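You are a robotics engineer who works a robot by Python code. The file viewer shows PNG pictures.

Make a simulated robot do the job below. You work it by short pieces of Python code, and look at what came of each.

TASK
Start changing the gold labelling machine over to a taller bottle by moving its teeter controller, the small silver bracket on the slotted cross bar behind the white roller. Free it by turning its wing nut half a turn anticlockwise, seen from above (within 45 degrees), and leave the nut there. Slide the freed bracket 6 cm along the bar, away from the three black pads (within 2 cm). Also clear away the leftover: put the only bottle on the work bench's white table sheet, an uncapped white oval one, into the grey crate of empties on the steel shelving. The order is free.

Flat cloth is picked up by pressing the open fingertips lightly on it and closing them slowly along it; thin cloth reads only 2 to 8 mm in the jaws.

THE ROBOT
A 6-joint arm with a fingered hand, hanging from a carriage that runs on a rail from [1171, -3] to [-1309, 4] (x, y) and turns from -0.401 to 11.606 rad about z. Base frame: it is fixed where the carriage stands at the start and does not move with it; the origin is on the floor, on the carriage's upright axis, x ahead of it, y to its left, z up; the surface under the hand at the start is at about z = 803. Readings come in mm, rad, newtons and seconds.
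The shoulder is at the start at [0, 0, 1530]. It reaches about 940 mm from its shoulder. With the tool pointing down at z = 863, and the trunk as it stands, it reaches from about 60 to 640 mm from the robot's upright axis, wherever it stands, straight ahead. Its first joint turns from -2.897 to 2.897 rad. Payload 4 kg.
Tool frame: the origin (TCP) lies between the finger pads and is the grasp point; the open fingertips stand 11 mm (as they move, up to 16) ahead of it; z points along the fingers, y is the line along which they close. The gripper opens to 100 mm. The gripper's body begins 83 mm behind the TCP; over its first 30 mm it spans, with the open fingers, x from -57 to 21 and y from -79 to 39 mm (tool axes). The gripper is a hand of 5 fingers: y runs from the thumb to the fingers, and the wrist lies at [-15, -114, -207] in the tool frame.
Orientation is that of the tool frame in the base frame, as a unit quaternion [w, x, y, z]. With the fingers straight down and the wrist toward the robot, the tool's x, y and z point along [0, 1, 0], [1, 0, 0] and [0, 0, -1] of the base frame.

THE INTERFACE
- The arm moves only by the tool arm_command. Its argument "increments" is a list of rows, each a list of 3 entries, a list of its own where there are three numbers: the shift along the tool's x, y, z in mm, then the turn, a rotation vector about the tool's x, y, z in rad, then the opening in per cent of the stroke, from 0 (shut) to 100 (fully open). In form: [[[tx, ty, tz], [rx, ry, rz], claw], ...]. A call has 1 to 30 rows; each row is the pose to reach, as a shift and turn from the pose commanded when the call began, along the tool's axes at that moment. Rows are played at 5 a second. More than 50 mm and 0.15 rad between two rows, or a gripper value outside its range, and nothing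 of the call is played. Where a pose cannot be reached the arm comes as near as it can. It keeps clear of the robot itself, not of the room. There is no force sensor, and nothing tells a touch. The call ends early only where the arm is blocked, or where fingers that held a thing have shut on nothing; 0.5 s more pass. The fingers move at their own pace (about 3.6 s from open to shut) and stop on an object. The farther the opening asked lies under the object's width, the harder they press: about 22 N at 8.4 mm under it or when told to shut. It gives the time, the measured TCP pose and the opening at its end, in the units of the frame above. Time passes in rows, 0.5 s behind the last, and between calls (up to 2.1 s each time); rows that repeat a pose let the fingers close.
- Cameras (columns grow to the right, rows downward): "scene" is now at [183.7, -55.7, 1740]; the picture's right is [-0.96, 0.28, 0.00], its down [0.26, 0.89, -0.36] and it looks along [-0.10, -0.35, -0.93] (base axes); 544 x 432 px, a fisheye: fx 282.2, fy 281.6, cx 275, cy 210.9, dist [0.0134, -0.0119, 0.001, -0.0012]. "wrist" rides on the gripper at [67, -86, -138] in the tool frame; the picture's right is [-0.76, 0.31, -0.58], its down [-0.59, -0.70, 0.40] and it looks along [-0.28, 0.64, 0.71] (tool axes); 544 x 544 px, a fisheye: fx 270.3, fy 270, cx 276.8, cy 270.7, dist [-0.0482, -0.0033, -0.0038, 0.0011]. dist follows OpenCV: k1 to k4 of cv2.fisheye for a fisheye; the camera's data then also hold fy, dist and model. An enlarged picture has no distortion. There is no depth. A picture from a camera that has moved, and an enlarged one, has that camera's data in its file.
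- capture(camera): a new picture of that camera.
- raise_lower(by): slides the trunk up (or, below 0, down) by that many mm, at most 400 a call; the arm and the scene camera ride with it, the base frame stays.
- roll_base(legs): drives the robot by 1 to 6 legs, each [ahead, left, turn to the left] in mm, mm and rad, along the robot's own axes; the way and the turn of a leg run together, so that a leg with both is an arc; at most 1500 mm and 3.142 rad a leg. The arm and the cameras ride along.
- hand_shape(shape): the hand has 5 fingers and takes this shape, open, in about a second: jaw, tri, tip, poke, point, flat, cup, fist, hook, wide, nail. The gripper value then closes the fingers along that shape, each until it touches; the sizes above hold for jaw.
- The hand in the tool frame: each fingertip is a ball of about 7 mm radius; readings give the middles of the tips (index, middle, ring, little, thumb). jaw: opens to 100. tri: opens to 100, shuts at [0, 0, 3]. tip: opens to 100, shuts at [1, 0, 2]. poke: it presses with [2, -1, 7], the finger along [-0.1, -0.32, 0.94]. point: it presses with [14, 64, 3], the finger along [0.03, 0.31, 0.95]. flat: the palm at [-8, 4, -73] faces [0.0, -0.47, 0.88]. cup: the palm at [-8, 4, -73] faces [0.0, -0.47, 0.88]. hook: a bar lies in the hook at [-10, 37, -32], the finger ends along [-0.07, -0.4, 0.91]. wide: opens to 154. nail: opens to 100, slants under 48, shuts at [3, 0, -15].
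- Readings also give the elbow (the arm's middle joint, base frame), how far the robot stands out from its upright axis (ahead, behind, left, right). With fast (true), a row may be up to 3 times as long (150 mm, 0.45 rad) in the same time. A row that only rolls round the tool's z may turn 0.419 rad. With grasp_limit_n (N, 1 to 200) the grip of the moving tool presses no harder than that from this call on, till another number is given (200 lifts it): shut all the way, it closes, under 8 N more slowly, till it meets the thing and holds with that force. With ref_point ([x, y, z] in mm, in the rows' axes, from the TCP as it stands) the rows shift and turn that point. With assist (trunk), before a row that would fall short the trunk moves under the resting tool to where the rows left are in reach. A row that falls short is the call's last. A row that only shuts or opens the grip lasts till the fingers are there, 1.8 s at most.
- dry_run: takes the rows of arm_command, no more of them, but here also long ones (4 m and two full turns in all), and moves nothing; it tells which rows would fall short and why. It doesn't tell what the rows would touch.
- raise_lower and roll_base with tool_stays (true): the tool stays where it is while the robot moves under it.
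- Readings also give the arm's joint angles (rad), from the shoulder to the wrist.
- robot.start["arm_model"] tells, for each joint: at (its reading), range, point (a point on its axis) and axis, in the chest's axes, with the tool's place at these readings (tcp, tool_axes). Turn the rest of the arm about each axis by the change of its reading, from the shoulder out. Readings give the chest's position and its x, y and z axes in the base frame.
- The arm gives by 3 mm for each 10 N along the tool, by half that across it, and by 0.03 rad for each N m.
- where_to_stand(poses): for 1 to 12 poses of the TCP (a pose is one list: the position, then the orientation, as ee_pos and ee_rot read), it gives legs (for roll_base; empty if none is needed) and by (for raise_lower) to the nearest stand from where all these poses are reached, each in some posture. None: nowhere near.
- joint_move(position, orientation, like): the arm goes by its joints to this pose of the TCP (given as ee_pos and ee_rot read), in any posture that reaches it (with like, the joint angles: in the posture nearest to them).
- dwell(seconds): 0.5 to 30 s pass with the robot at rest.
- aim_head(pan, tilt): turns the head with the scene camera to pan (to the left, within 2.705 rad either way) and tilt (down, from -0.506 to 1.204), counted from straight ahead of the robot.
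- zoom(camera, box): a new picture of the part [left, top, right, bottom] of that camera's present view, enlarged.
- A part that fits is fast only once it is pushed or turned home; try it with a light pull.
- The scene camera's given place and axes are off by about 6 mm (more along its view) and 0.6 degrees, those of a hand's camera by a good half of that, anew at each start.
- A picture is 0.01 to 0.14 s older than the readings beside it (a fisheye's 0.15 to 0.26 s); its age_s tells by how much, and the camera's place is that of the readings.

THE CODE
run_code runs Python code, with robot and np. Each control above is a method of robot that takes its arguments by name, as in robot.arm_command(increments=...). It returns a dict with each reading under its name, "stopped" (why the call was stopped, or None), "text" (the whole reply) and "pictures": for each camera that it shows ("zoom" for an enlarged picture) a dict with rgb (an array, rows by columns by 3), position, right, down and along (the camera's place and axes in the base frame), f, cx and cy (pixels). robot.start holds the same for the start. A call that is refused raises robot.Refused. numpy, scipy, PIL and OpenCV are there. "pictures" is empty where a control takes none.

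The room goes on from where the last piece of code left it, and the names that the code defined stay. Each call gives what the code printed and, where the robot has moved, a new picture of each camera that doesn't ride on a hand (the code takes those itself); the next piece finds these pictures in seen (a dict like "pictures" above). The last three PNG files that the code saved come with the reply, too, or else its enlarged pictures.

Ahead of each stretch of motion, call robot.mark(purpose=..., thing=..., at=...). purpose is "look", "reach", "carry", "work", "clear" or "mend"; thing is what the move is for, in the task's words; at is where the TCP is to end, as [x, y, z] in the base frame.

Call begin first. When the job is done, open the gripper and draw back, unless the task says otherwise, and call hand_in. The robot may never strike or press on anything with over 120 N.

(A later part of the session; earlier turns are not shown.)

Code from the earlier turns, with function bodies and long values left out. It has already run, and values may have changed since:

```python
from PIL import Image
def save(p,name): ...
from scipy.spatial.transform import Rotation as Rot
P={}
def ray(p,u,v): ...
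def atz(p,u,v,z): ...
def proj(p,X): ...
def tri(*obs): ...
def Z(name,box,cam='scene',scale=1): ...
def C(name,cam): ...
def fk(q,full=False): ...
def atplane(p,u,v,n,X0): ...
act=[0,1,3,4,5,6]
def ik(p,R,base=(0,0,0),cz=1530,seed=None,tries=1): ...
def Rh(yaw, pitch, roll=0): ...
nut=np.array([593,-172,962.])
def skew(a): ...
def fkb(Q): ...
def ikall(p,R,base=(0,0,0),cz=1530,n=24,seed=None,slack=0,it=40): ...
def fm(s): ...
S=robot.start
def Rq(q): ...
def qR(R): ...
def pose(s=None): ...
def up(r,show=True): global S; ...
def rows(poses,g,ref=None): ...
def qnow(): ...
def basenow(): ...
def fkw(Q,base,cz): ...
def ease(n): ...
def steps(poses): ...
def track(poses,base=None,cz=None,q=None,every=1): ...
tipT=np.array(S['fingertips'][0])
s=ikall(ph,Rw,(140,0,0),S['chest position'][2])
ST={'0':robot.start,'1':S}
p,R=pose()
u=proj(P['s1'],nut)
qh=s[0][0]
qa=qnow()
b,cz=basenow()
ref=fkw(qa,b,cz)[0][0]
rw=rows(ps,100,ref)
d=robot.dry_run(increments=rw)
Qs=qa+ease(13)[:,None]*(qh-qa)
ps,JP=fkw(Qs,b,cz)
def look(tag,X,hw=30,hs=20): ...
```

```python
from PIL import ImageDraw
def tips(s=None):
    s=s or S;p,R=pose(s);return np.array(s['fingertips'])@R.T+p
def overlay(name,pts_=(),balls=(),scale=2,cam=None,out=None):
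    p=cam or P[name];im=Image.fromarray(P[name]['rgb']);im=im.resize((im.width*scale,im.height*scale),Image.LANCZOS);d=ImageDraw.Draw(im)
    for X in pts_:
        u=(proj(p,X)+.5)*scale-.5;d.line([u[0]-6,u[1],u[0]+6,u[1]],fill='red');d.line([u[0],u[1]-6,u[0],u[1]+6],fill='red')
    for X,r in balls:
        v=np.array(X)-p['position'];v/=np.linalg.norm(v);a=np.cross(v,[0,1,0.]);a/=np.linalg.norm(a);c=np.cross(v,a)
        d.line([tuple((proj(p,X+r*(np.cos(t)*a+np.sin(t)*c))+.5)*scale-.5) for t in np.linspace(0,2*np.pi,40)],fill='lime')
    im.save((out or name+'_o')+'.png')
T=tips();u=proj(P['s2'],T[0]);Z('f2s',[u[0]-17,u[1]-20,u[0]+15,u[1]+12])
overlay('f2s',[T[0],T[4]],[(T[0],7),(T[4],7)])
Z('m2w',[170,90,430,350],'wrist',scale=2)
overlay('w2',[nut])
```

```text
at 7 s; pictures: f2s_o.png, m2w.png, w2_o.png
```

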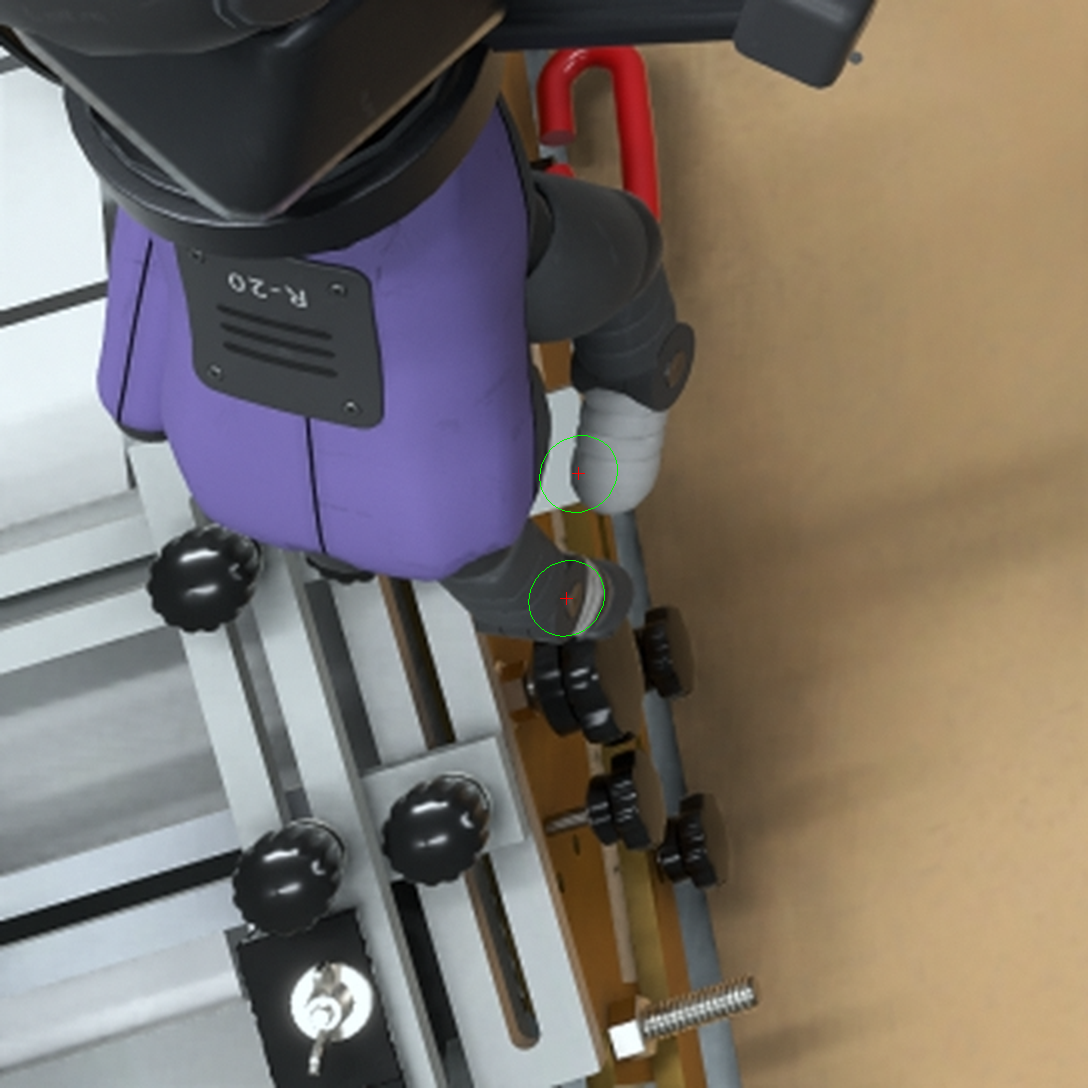

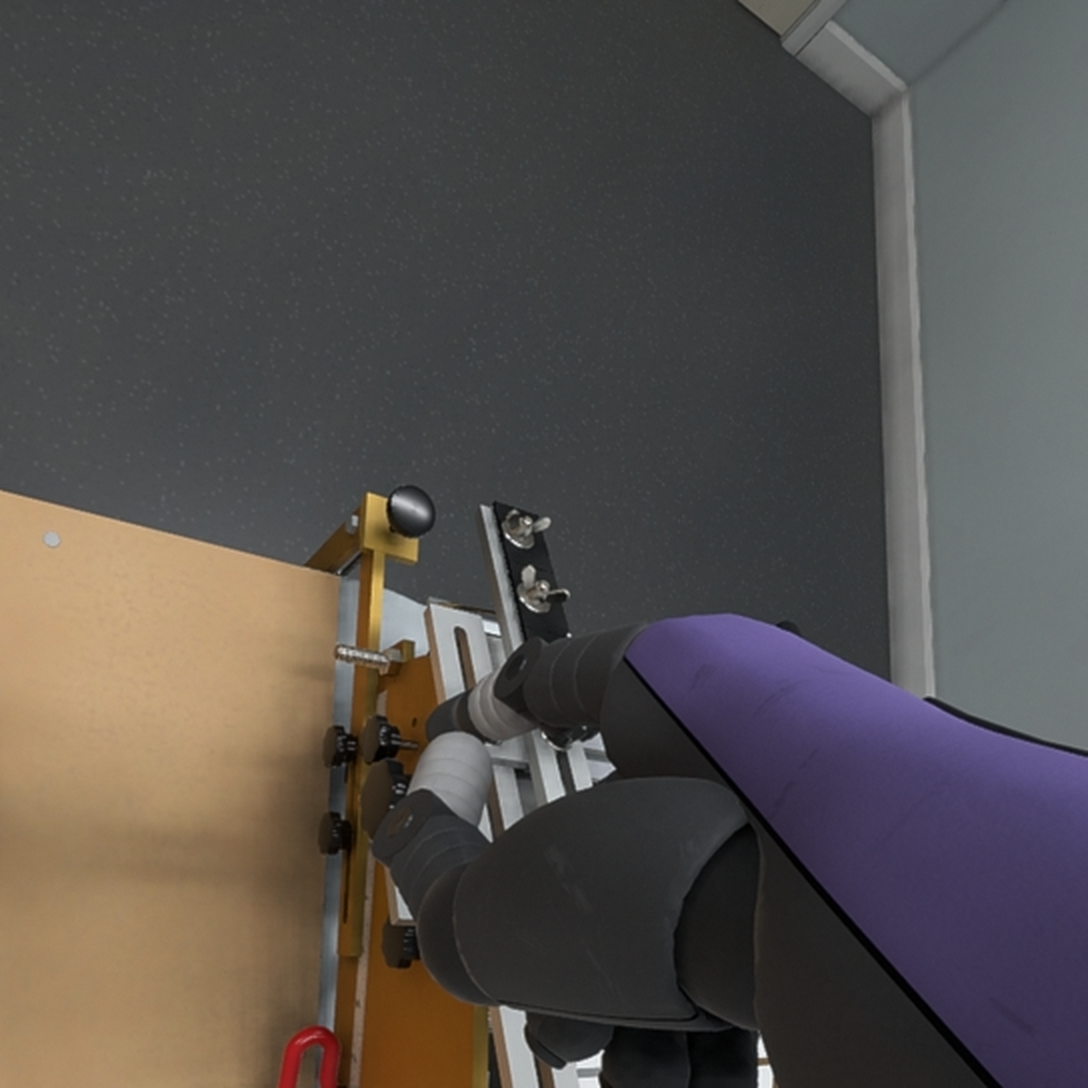

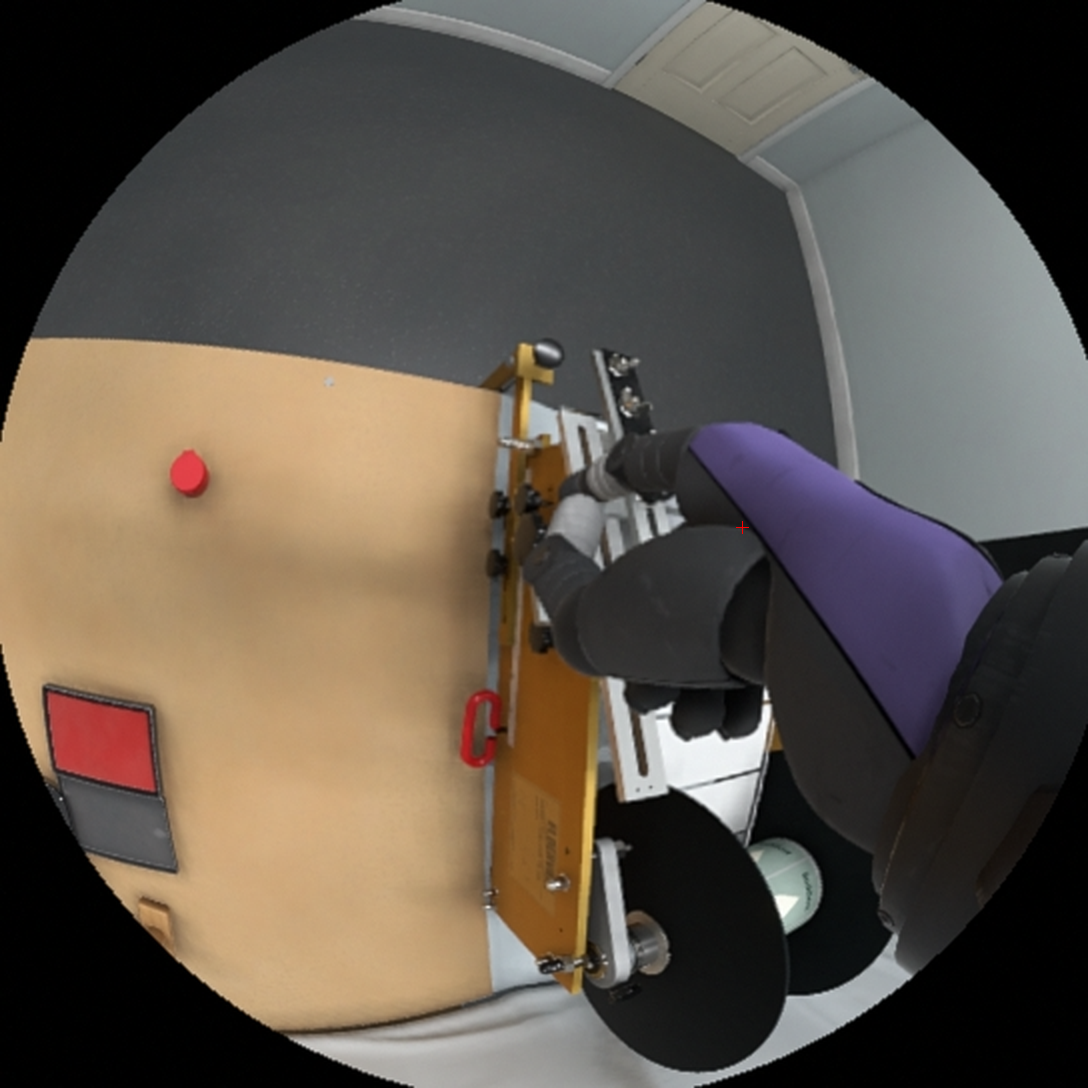

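```python
Z('m2b',[240,300,400,520],'wrist');Z('m2c',[240,160,350,270],'wrist')
robot.mark(purpose='reach',thing='wing nut of the teeter controller',at=[548,-245,1050])
up(robot.roll_base(legs=[[140,0,0]]))
look('3',nut+[0,0,8],50,20)
overlay('w3',[nut])
```

```text
stopped None
time 8.0
ee_pos [544.5, -245.9, 1048.3]
ee_rot [-0.024, 0.259, 0.949, -0.177]
finger_gap 93.2
fingertips [[15.0, 61.6, -3.2], [-10.1, -18.6, -45.6], [-22.8, -22.1, -49.8], [-33.0, -18.4, -54.3], [18.2, 29.9, -25.1]]
joint angles [0.777, 0.52, 0.0, 0.974, -1.412, -1.276, -0.429]
robot x, y, heading [139.6, -0.7, 0.0]
chest position [138.1, -0.9, 1643.6]
at 8 s; pictures: scene, n3w.png, n3s.png, w3_o.png
```

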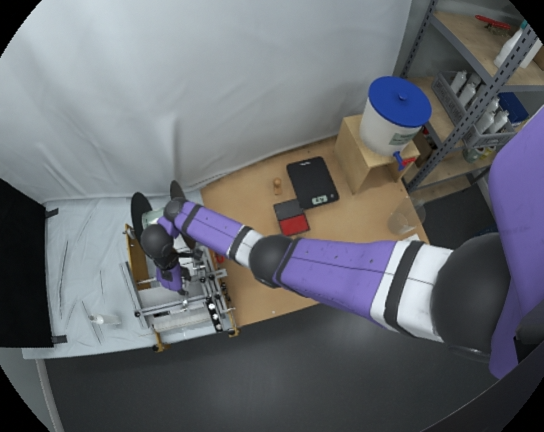

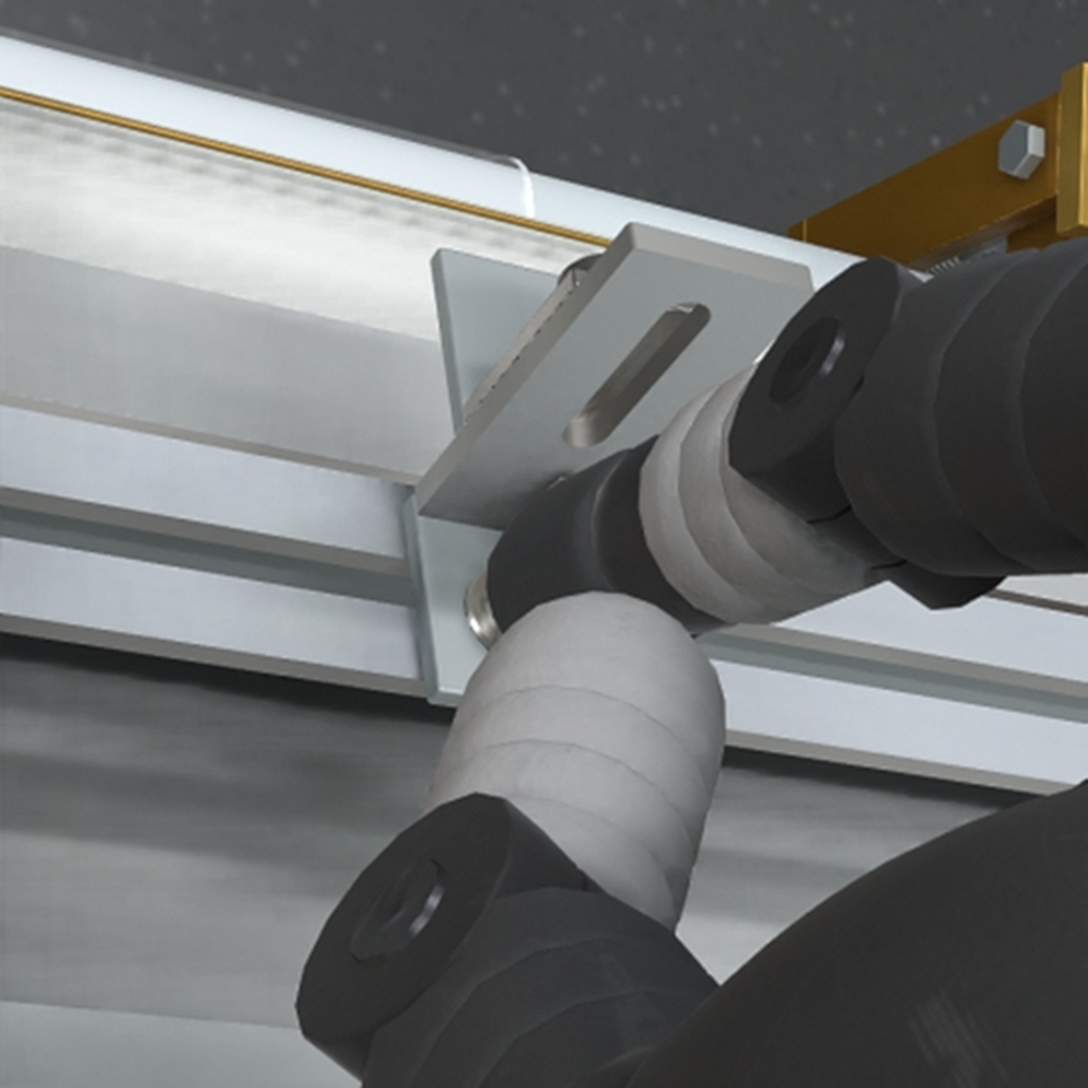

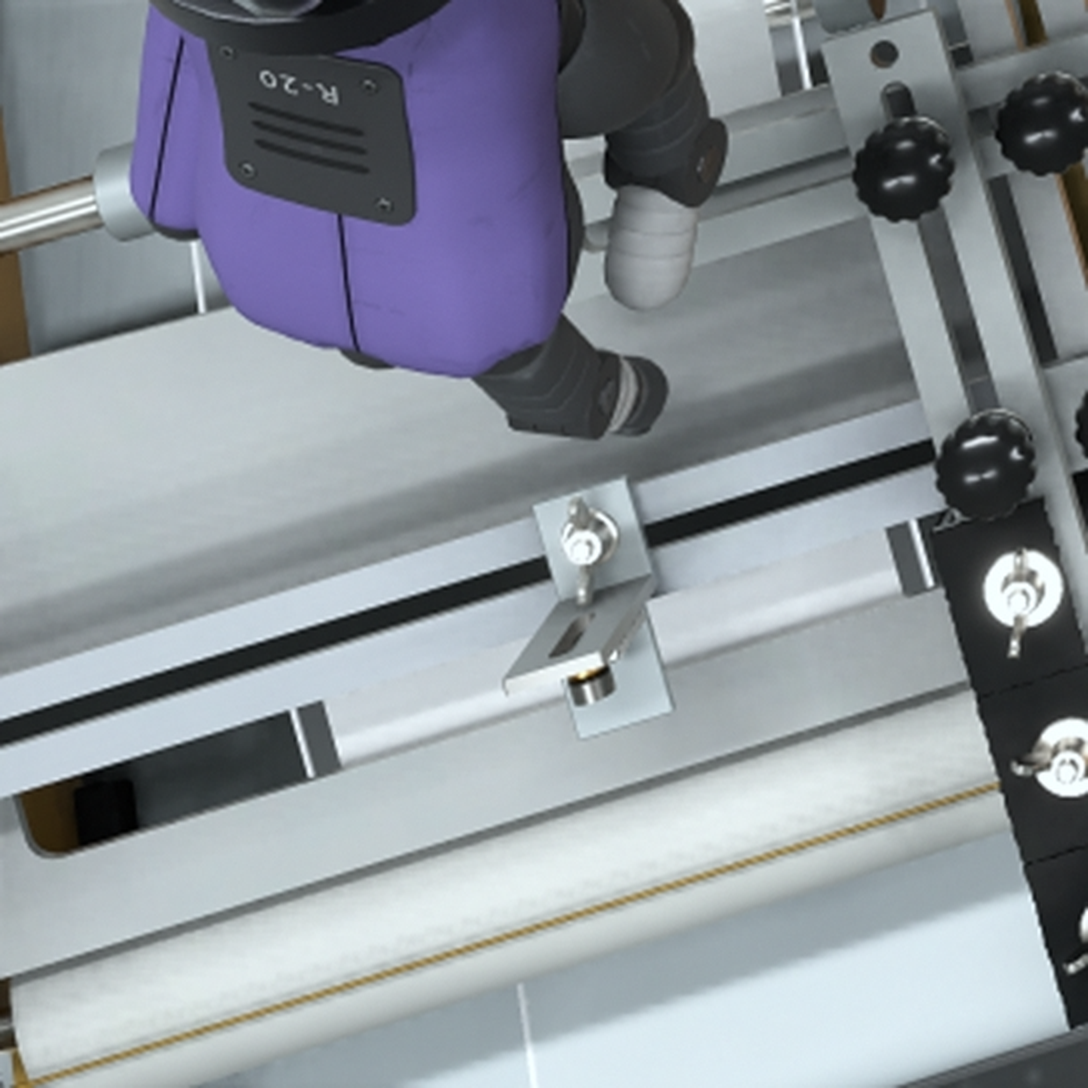

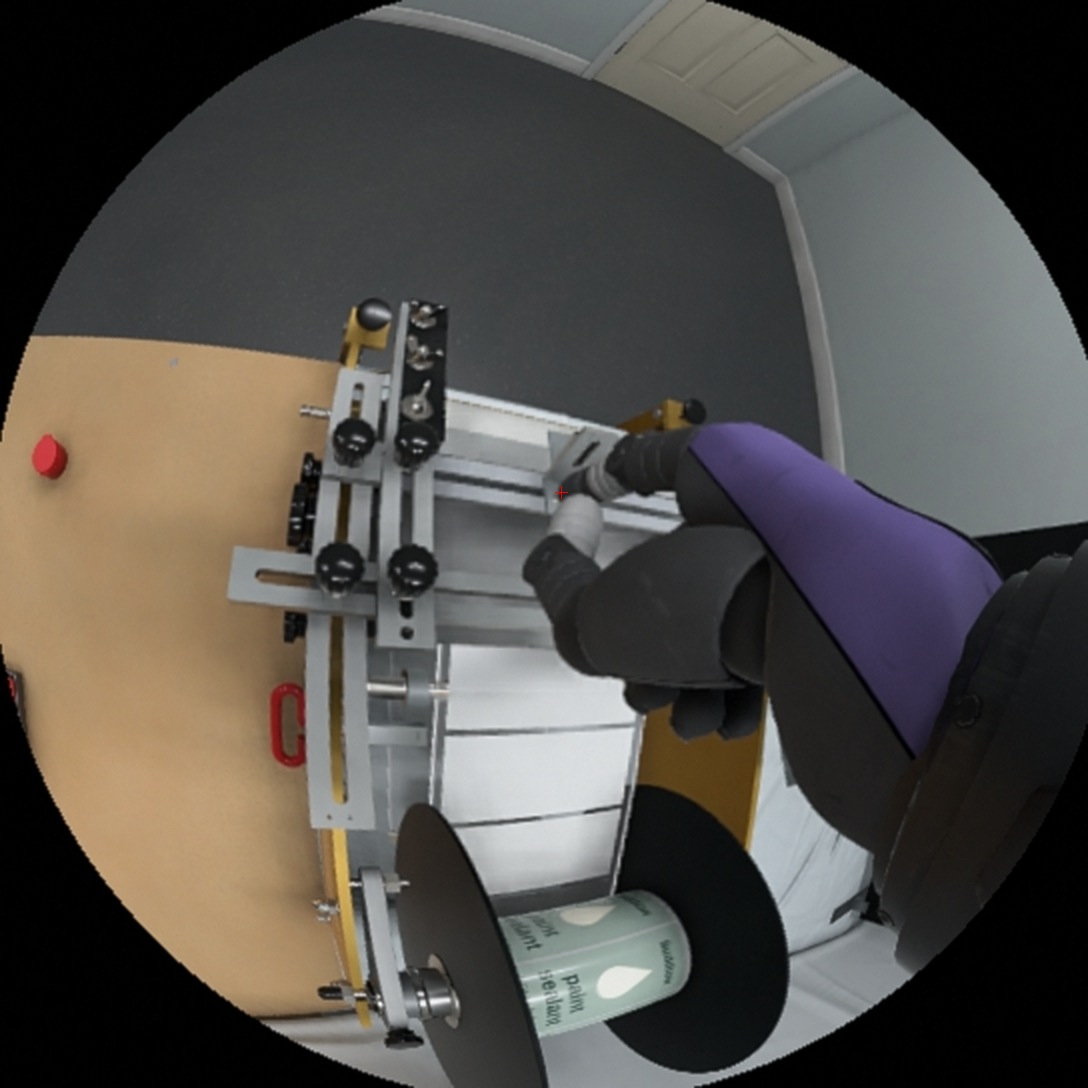

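```python
Z('m3a',[125,140,265,280],'wrist',scale=2);Z('m3b',[100,260,260,420],'wrist',scale=2);Z('m3s',[160,240,260,340],scale=2)
```

```text
at 8 s; pictures: m3a.png, m3b.png, m3s.png
```

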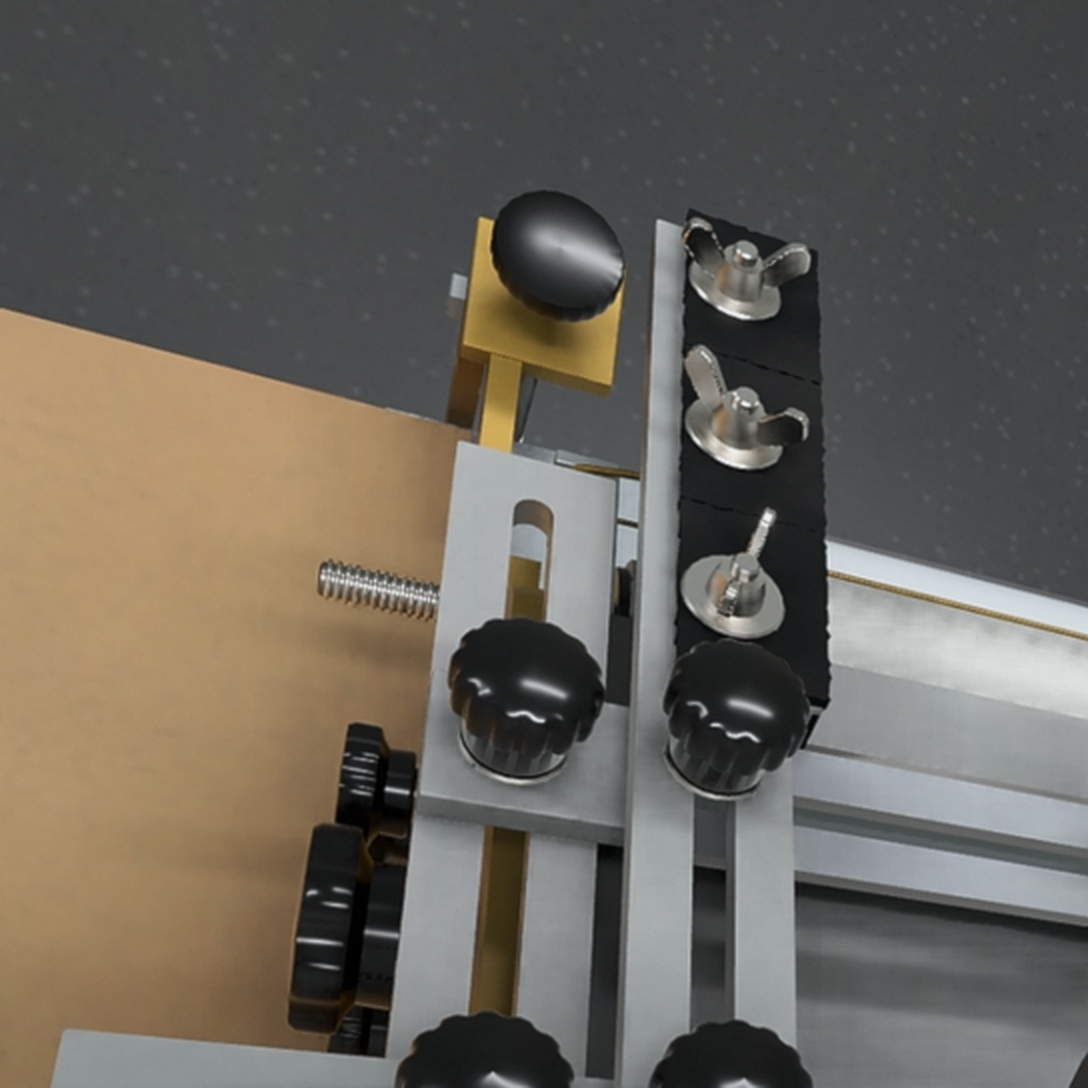

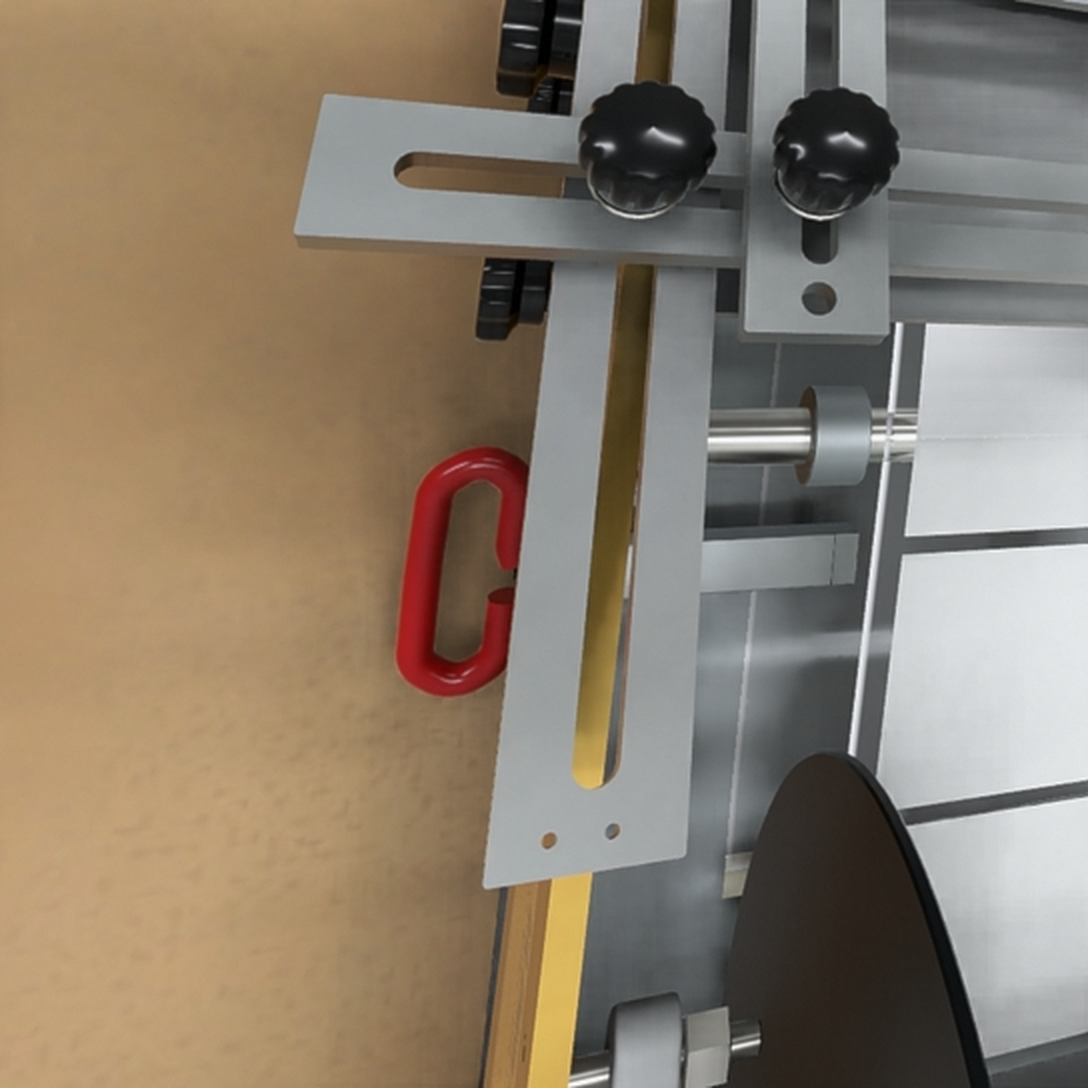

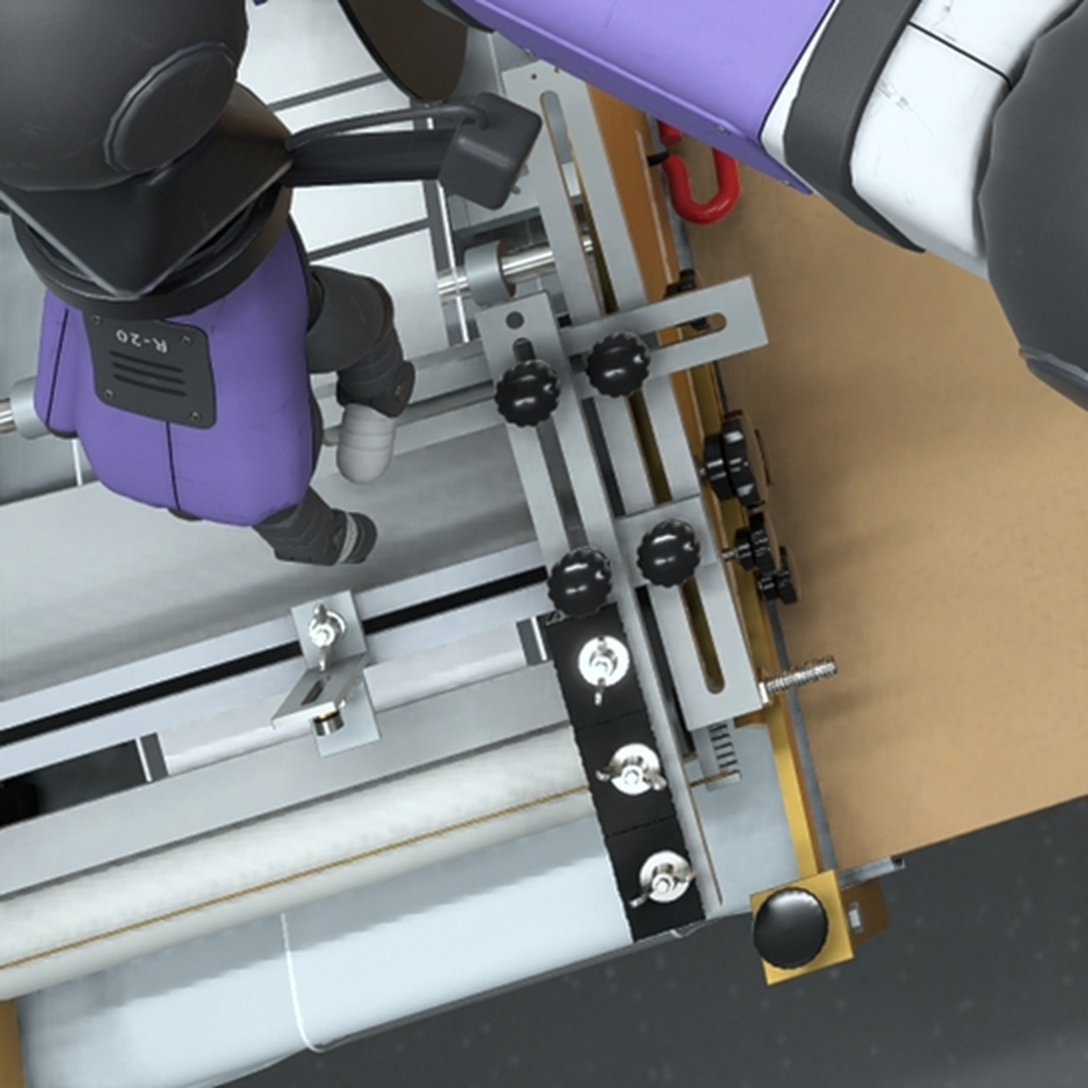

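```python
overlay('m2b');overlay('m2c');overlay('a3')
```

```text
at 8 s; pictures: m2b_o.png, m2c_o.png, a3_o.png
```

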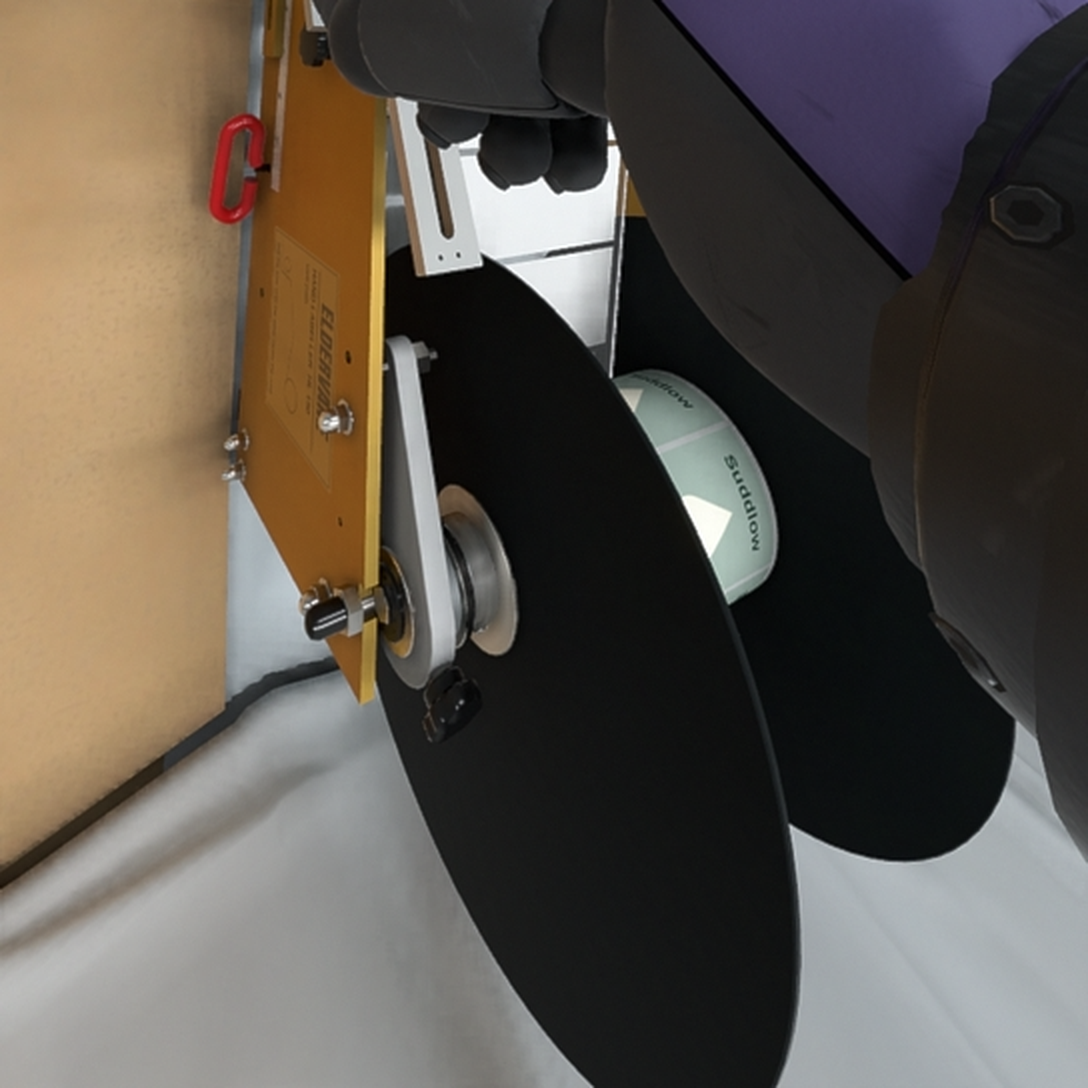

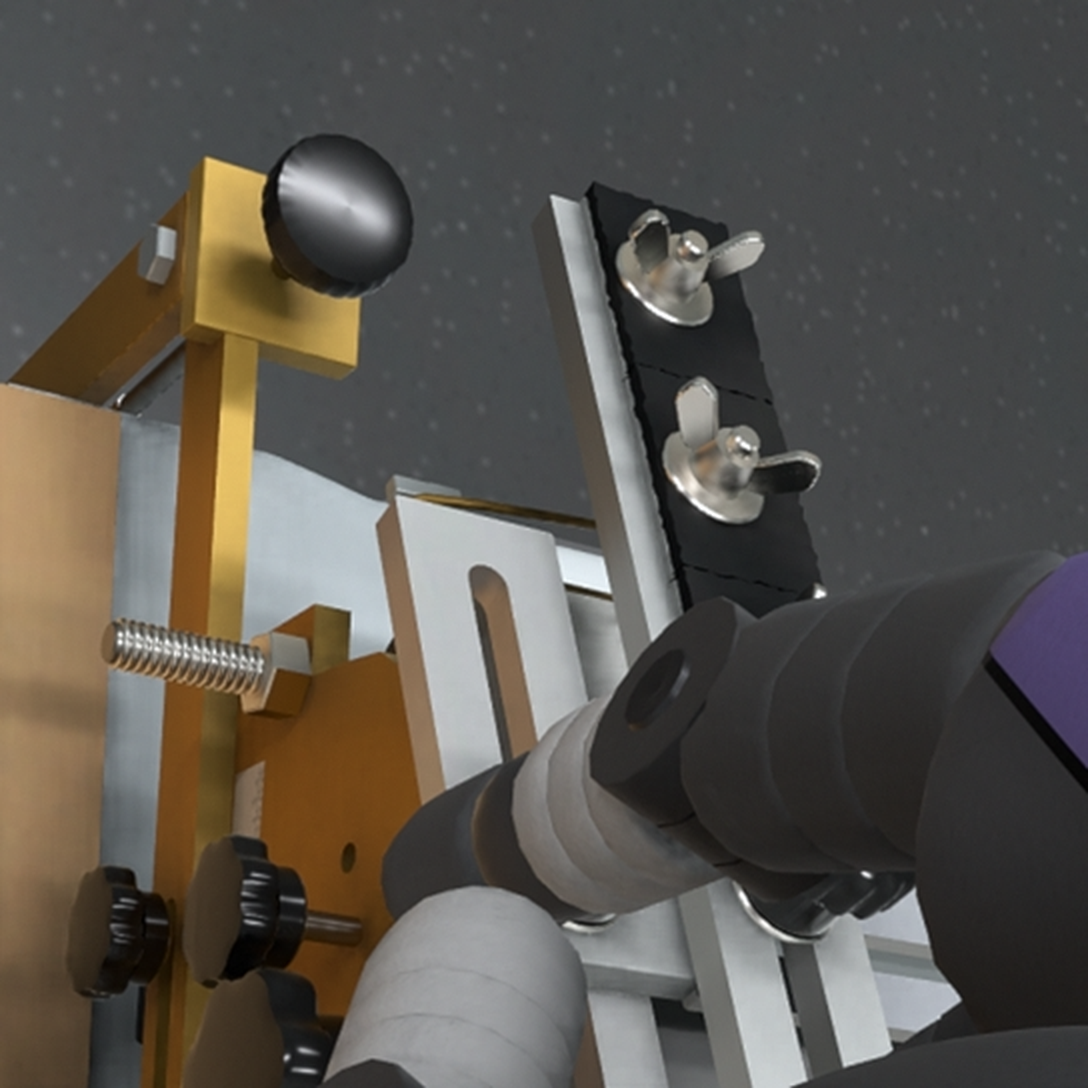

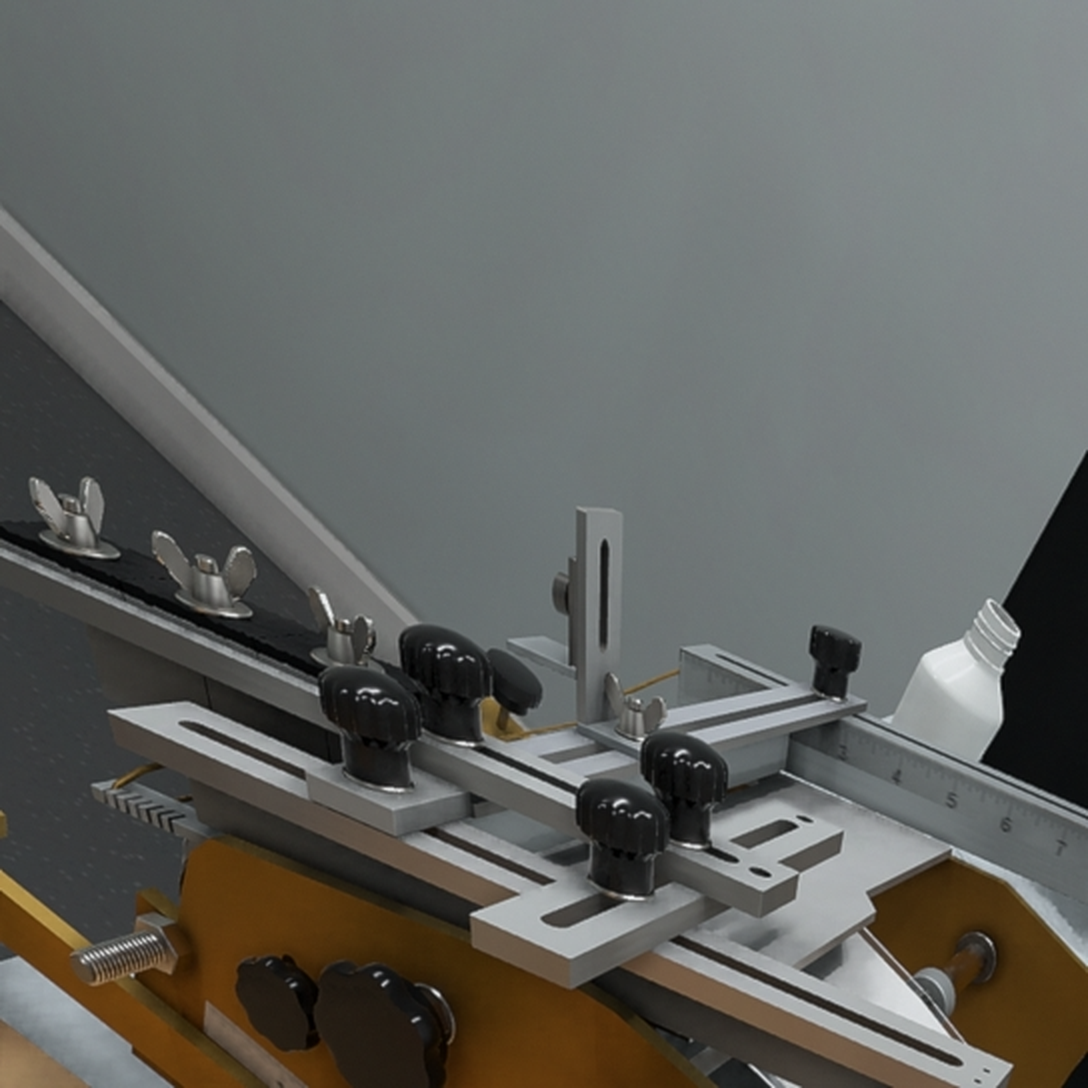

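```python
for k in '0123':
    p,R=pose(ST[k]);c=P['w'+k];Rc=np.array([c['right'],c['down'],c['along']]).T
    pf=fkw(np.array(ST[k]['joint angles'])[act],ST[k]['robot x, y, heading'],ST[k]['chest position'][2])[0][0][0]
    print(k,R.T@(c['position']-p),Rot.from_matrix(R.T@Rc).as_rotvec().round(4).tolist(),P['s'+k]['position'],pf-p)
VIEW={'a3':'w0','a5':'w0','n1w':'w1','h2':'w1','m2b':'w2','m2c':'w2','m2w':'w2','m3a':'w3','m3b':'w3','n3w':'w3','a4':'s0','a6':'s0','n1s':'s1','n2s':'s1','f2s':'s1','n3s':'s3','m3s':'s3'}
OBS={
'top-x+y':{'a5':(532,303),'a4':(561,634),'n1w':(480,278),'n1s':(582,612),'n3w':(630,222),'n3s':(605,664)},
'top-x-y':{'a5':(555,316),'a4':(556,622),'n1w':(507,293),'n1s':(578,601),'n3w':(635,250),'n3s':(602,652)},
'top+x-y':{'a5':(641,318),'a4':(440,659),'n1w':(617,252),'n1s':(477,633),'n3s':(504,682)},
'top+x+y':{'a5':(620,307),'a4':(444,671),'n1w':(589,238),'n1s':(481,645),'n3w':(808,266),'n3s':(507,694)},
'bot-x-y':{'a5':(553,819),'a4':(678,517),'n1w':(538,761),'n3w':(418,514),'n1s':(667,511),'n3s':(651,574)},
'base-x-y':{'a4':(648,406),'n1w':(707,842),'n1s':(640,414),'n3w':(437,692),'n3s':(625,477)},
'base+x-y':{'a4':(539,438),'n1w':(803,787),'n1s':(546,443),'n3s':(533,506)},
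'stud':{'a5':(670,757),'a4':(585,491),'n1w':(674,690),'n1s':(590,486),'n3s':(580,546)},
'washer':{'a5':(662,835),'n1w':(676,768),'n3s':(589,535)},
'tong-x':{'a5':(368,617),'a4':(690,679),'n1w':(315,553),'n1s':(679,653),'n3w':(441,249),'n3s':(672,711)},
'tong+x':{'a5':(453,608),'a4':(578,714),'n1w':(420,506),'n1s':(584,683),'n3s':(579,739)},
'pad1':{'a3':(69,498),'m2c':(694,242),'m3a':(745,250),'m3s':(662,885),'n2s':(916,641)},
'pad2':{'a3':(207,559),'m2c':(745,438),'m3a':(746,399),'m3s':(631,777),'n2s':(893,558),'n3s':(1065,770)},
'pad3':{'a3':(343,622),'m3a':(746,564),'m3s':(600,668),'n3s':(1017,601),'n1s':(1031,539)},
'holeY':{'a3':(759,872),'m3b':(819,298),'m3s':(515,320),'n3s':(883,54),'a6':(748,796)},
'holeS':{'a3':(804,819),'a4':(549,140),'n1s':(555,182)},
'h-x':{'a3':(982,1081),'m3b':(549,840),'m2b':(441,258),'a6':(783,627)},
'h+x':{'a3':(988,1070),'m3b':(613,831),'m2b':(458,255),'a6':(765,630),'m3s':(535,77)},
'sub-y':{'a3':(571,960),'m3b':(294,235),'m3s':(749,276),'a6':(915,766)},
'sub+y':{'a3':(471,913),'m3b':(324,94),'m3s':(767,343),'a6':(926,811)},
'rail-x':{'a3':(108,711),'m3a':(458,441),'m2c':(395,496),'m3s':(761,707),'n2s':(1005,500)},
'rail+x':{'a3':(187,701),'m3a':(616,480),'m2c':(553,534),'m3s':(688,729),'n2s':(947,518)},
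'clampknob':{'m3a':(561,247),'m2c':(350,204),'m3s':(789,927),'n2s':(1035,672)},
'clamp+y':{'m3a':(479,216),'m2c':(205,157),'m3s':(853,957)},
'hexbolt':{'n1w':(274,526),'n3w':(1015,150),'n2s':(456,863)},
'rule':{'n1w':(891,292),'a5':(777,637),'n2s':(310,707)},
'platehole':{'h2':(227,596),'m2b':(348,357),'a6':(819,546)},
}
# hand features: (picture, state) -> pixel
HOBS={'thumbpin':{('n3w','3'):(400,910),('n3s','3'):(708,163),('f2s','2'):(677,368)},
'thumb':{('n3w','3'):(603,712),('n3s','3'):(647,270),('f2s','2'):(616,474)},
'index':{('n3w','3'):(565,562),('n3s','3'):(633,394),('f2s','2'):(596,595)}}
T=tips();overlay('n3w',[T[0],T[4]],[(T[0],7),(T[4],7)])
T=tips(robot.start);overlay('jaw0',T,[(t,7) for t in T])
```

```text
0 [  67.   -86.9 -136.1] [-0.6589, 0.7936, 2.4229] [ 183.7  -55.7 1740. ] [-0.374 -0.804 -1.061]
1 [  69.   -87.2 -136.8] [-0.6569, 0.794, 2.4239] [ 183.7  -55.7 1853.3] [-0.757 -1.157  0.538]
2 [  66.906  -86.678 -135.181] [-0.659, 0.7943, 2.422] [ 183.6  -55.7 1853.3] [-1.224 -1.229 -1.311]
3 [  65.864  -86.326 -137.426] [-0.6568, 0.7934, 2.4224] [ 321.9  -55.8 1853.3] [ 2.032 -0.994  0.174]
at 8 s; pictures: n3w_o.png, jaw0_o.png
```

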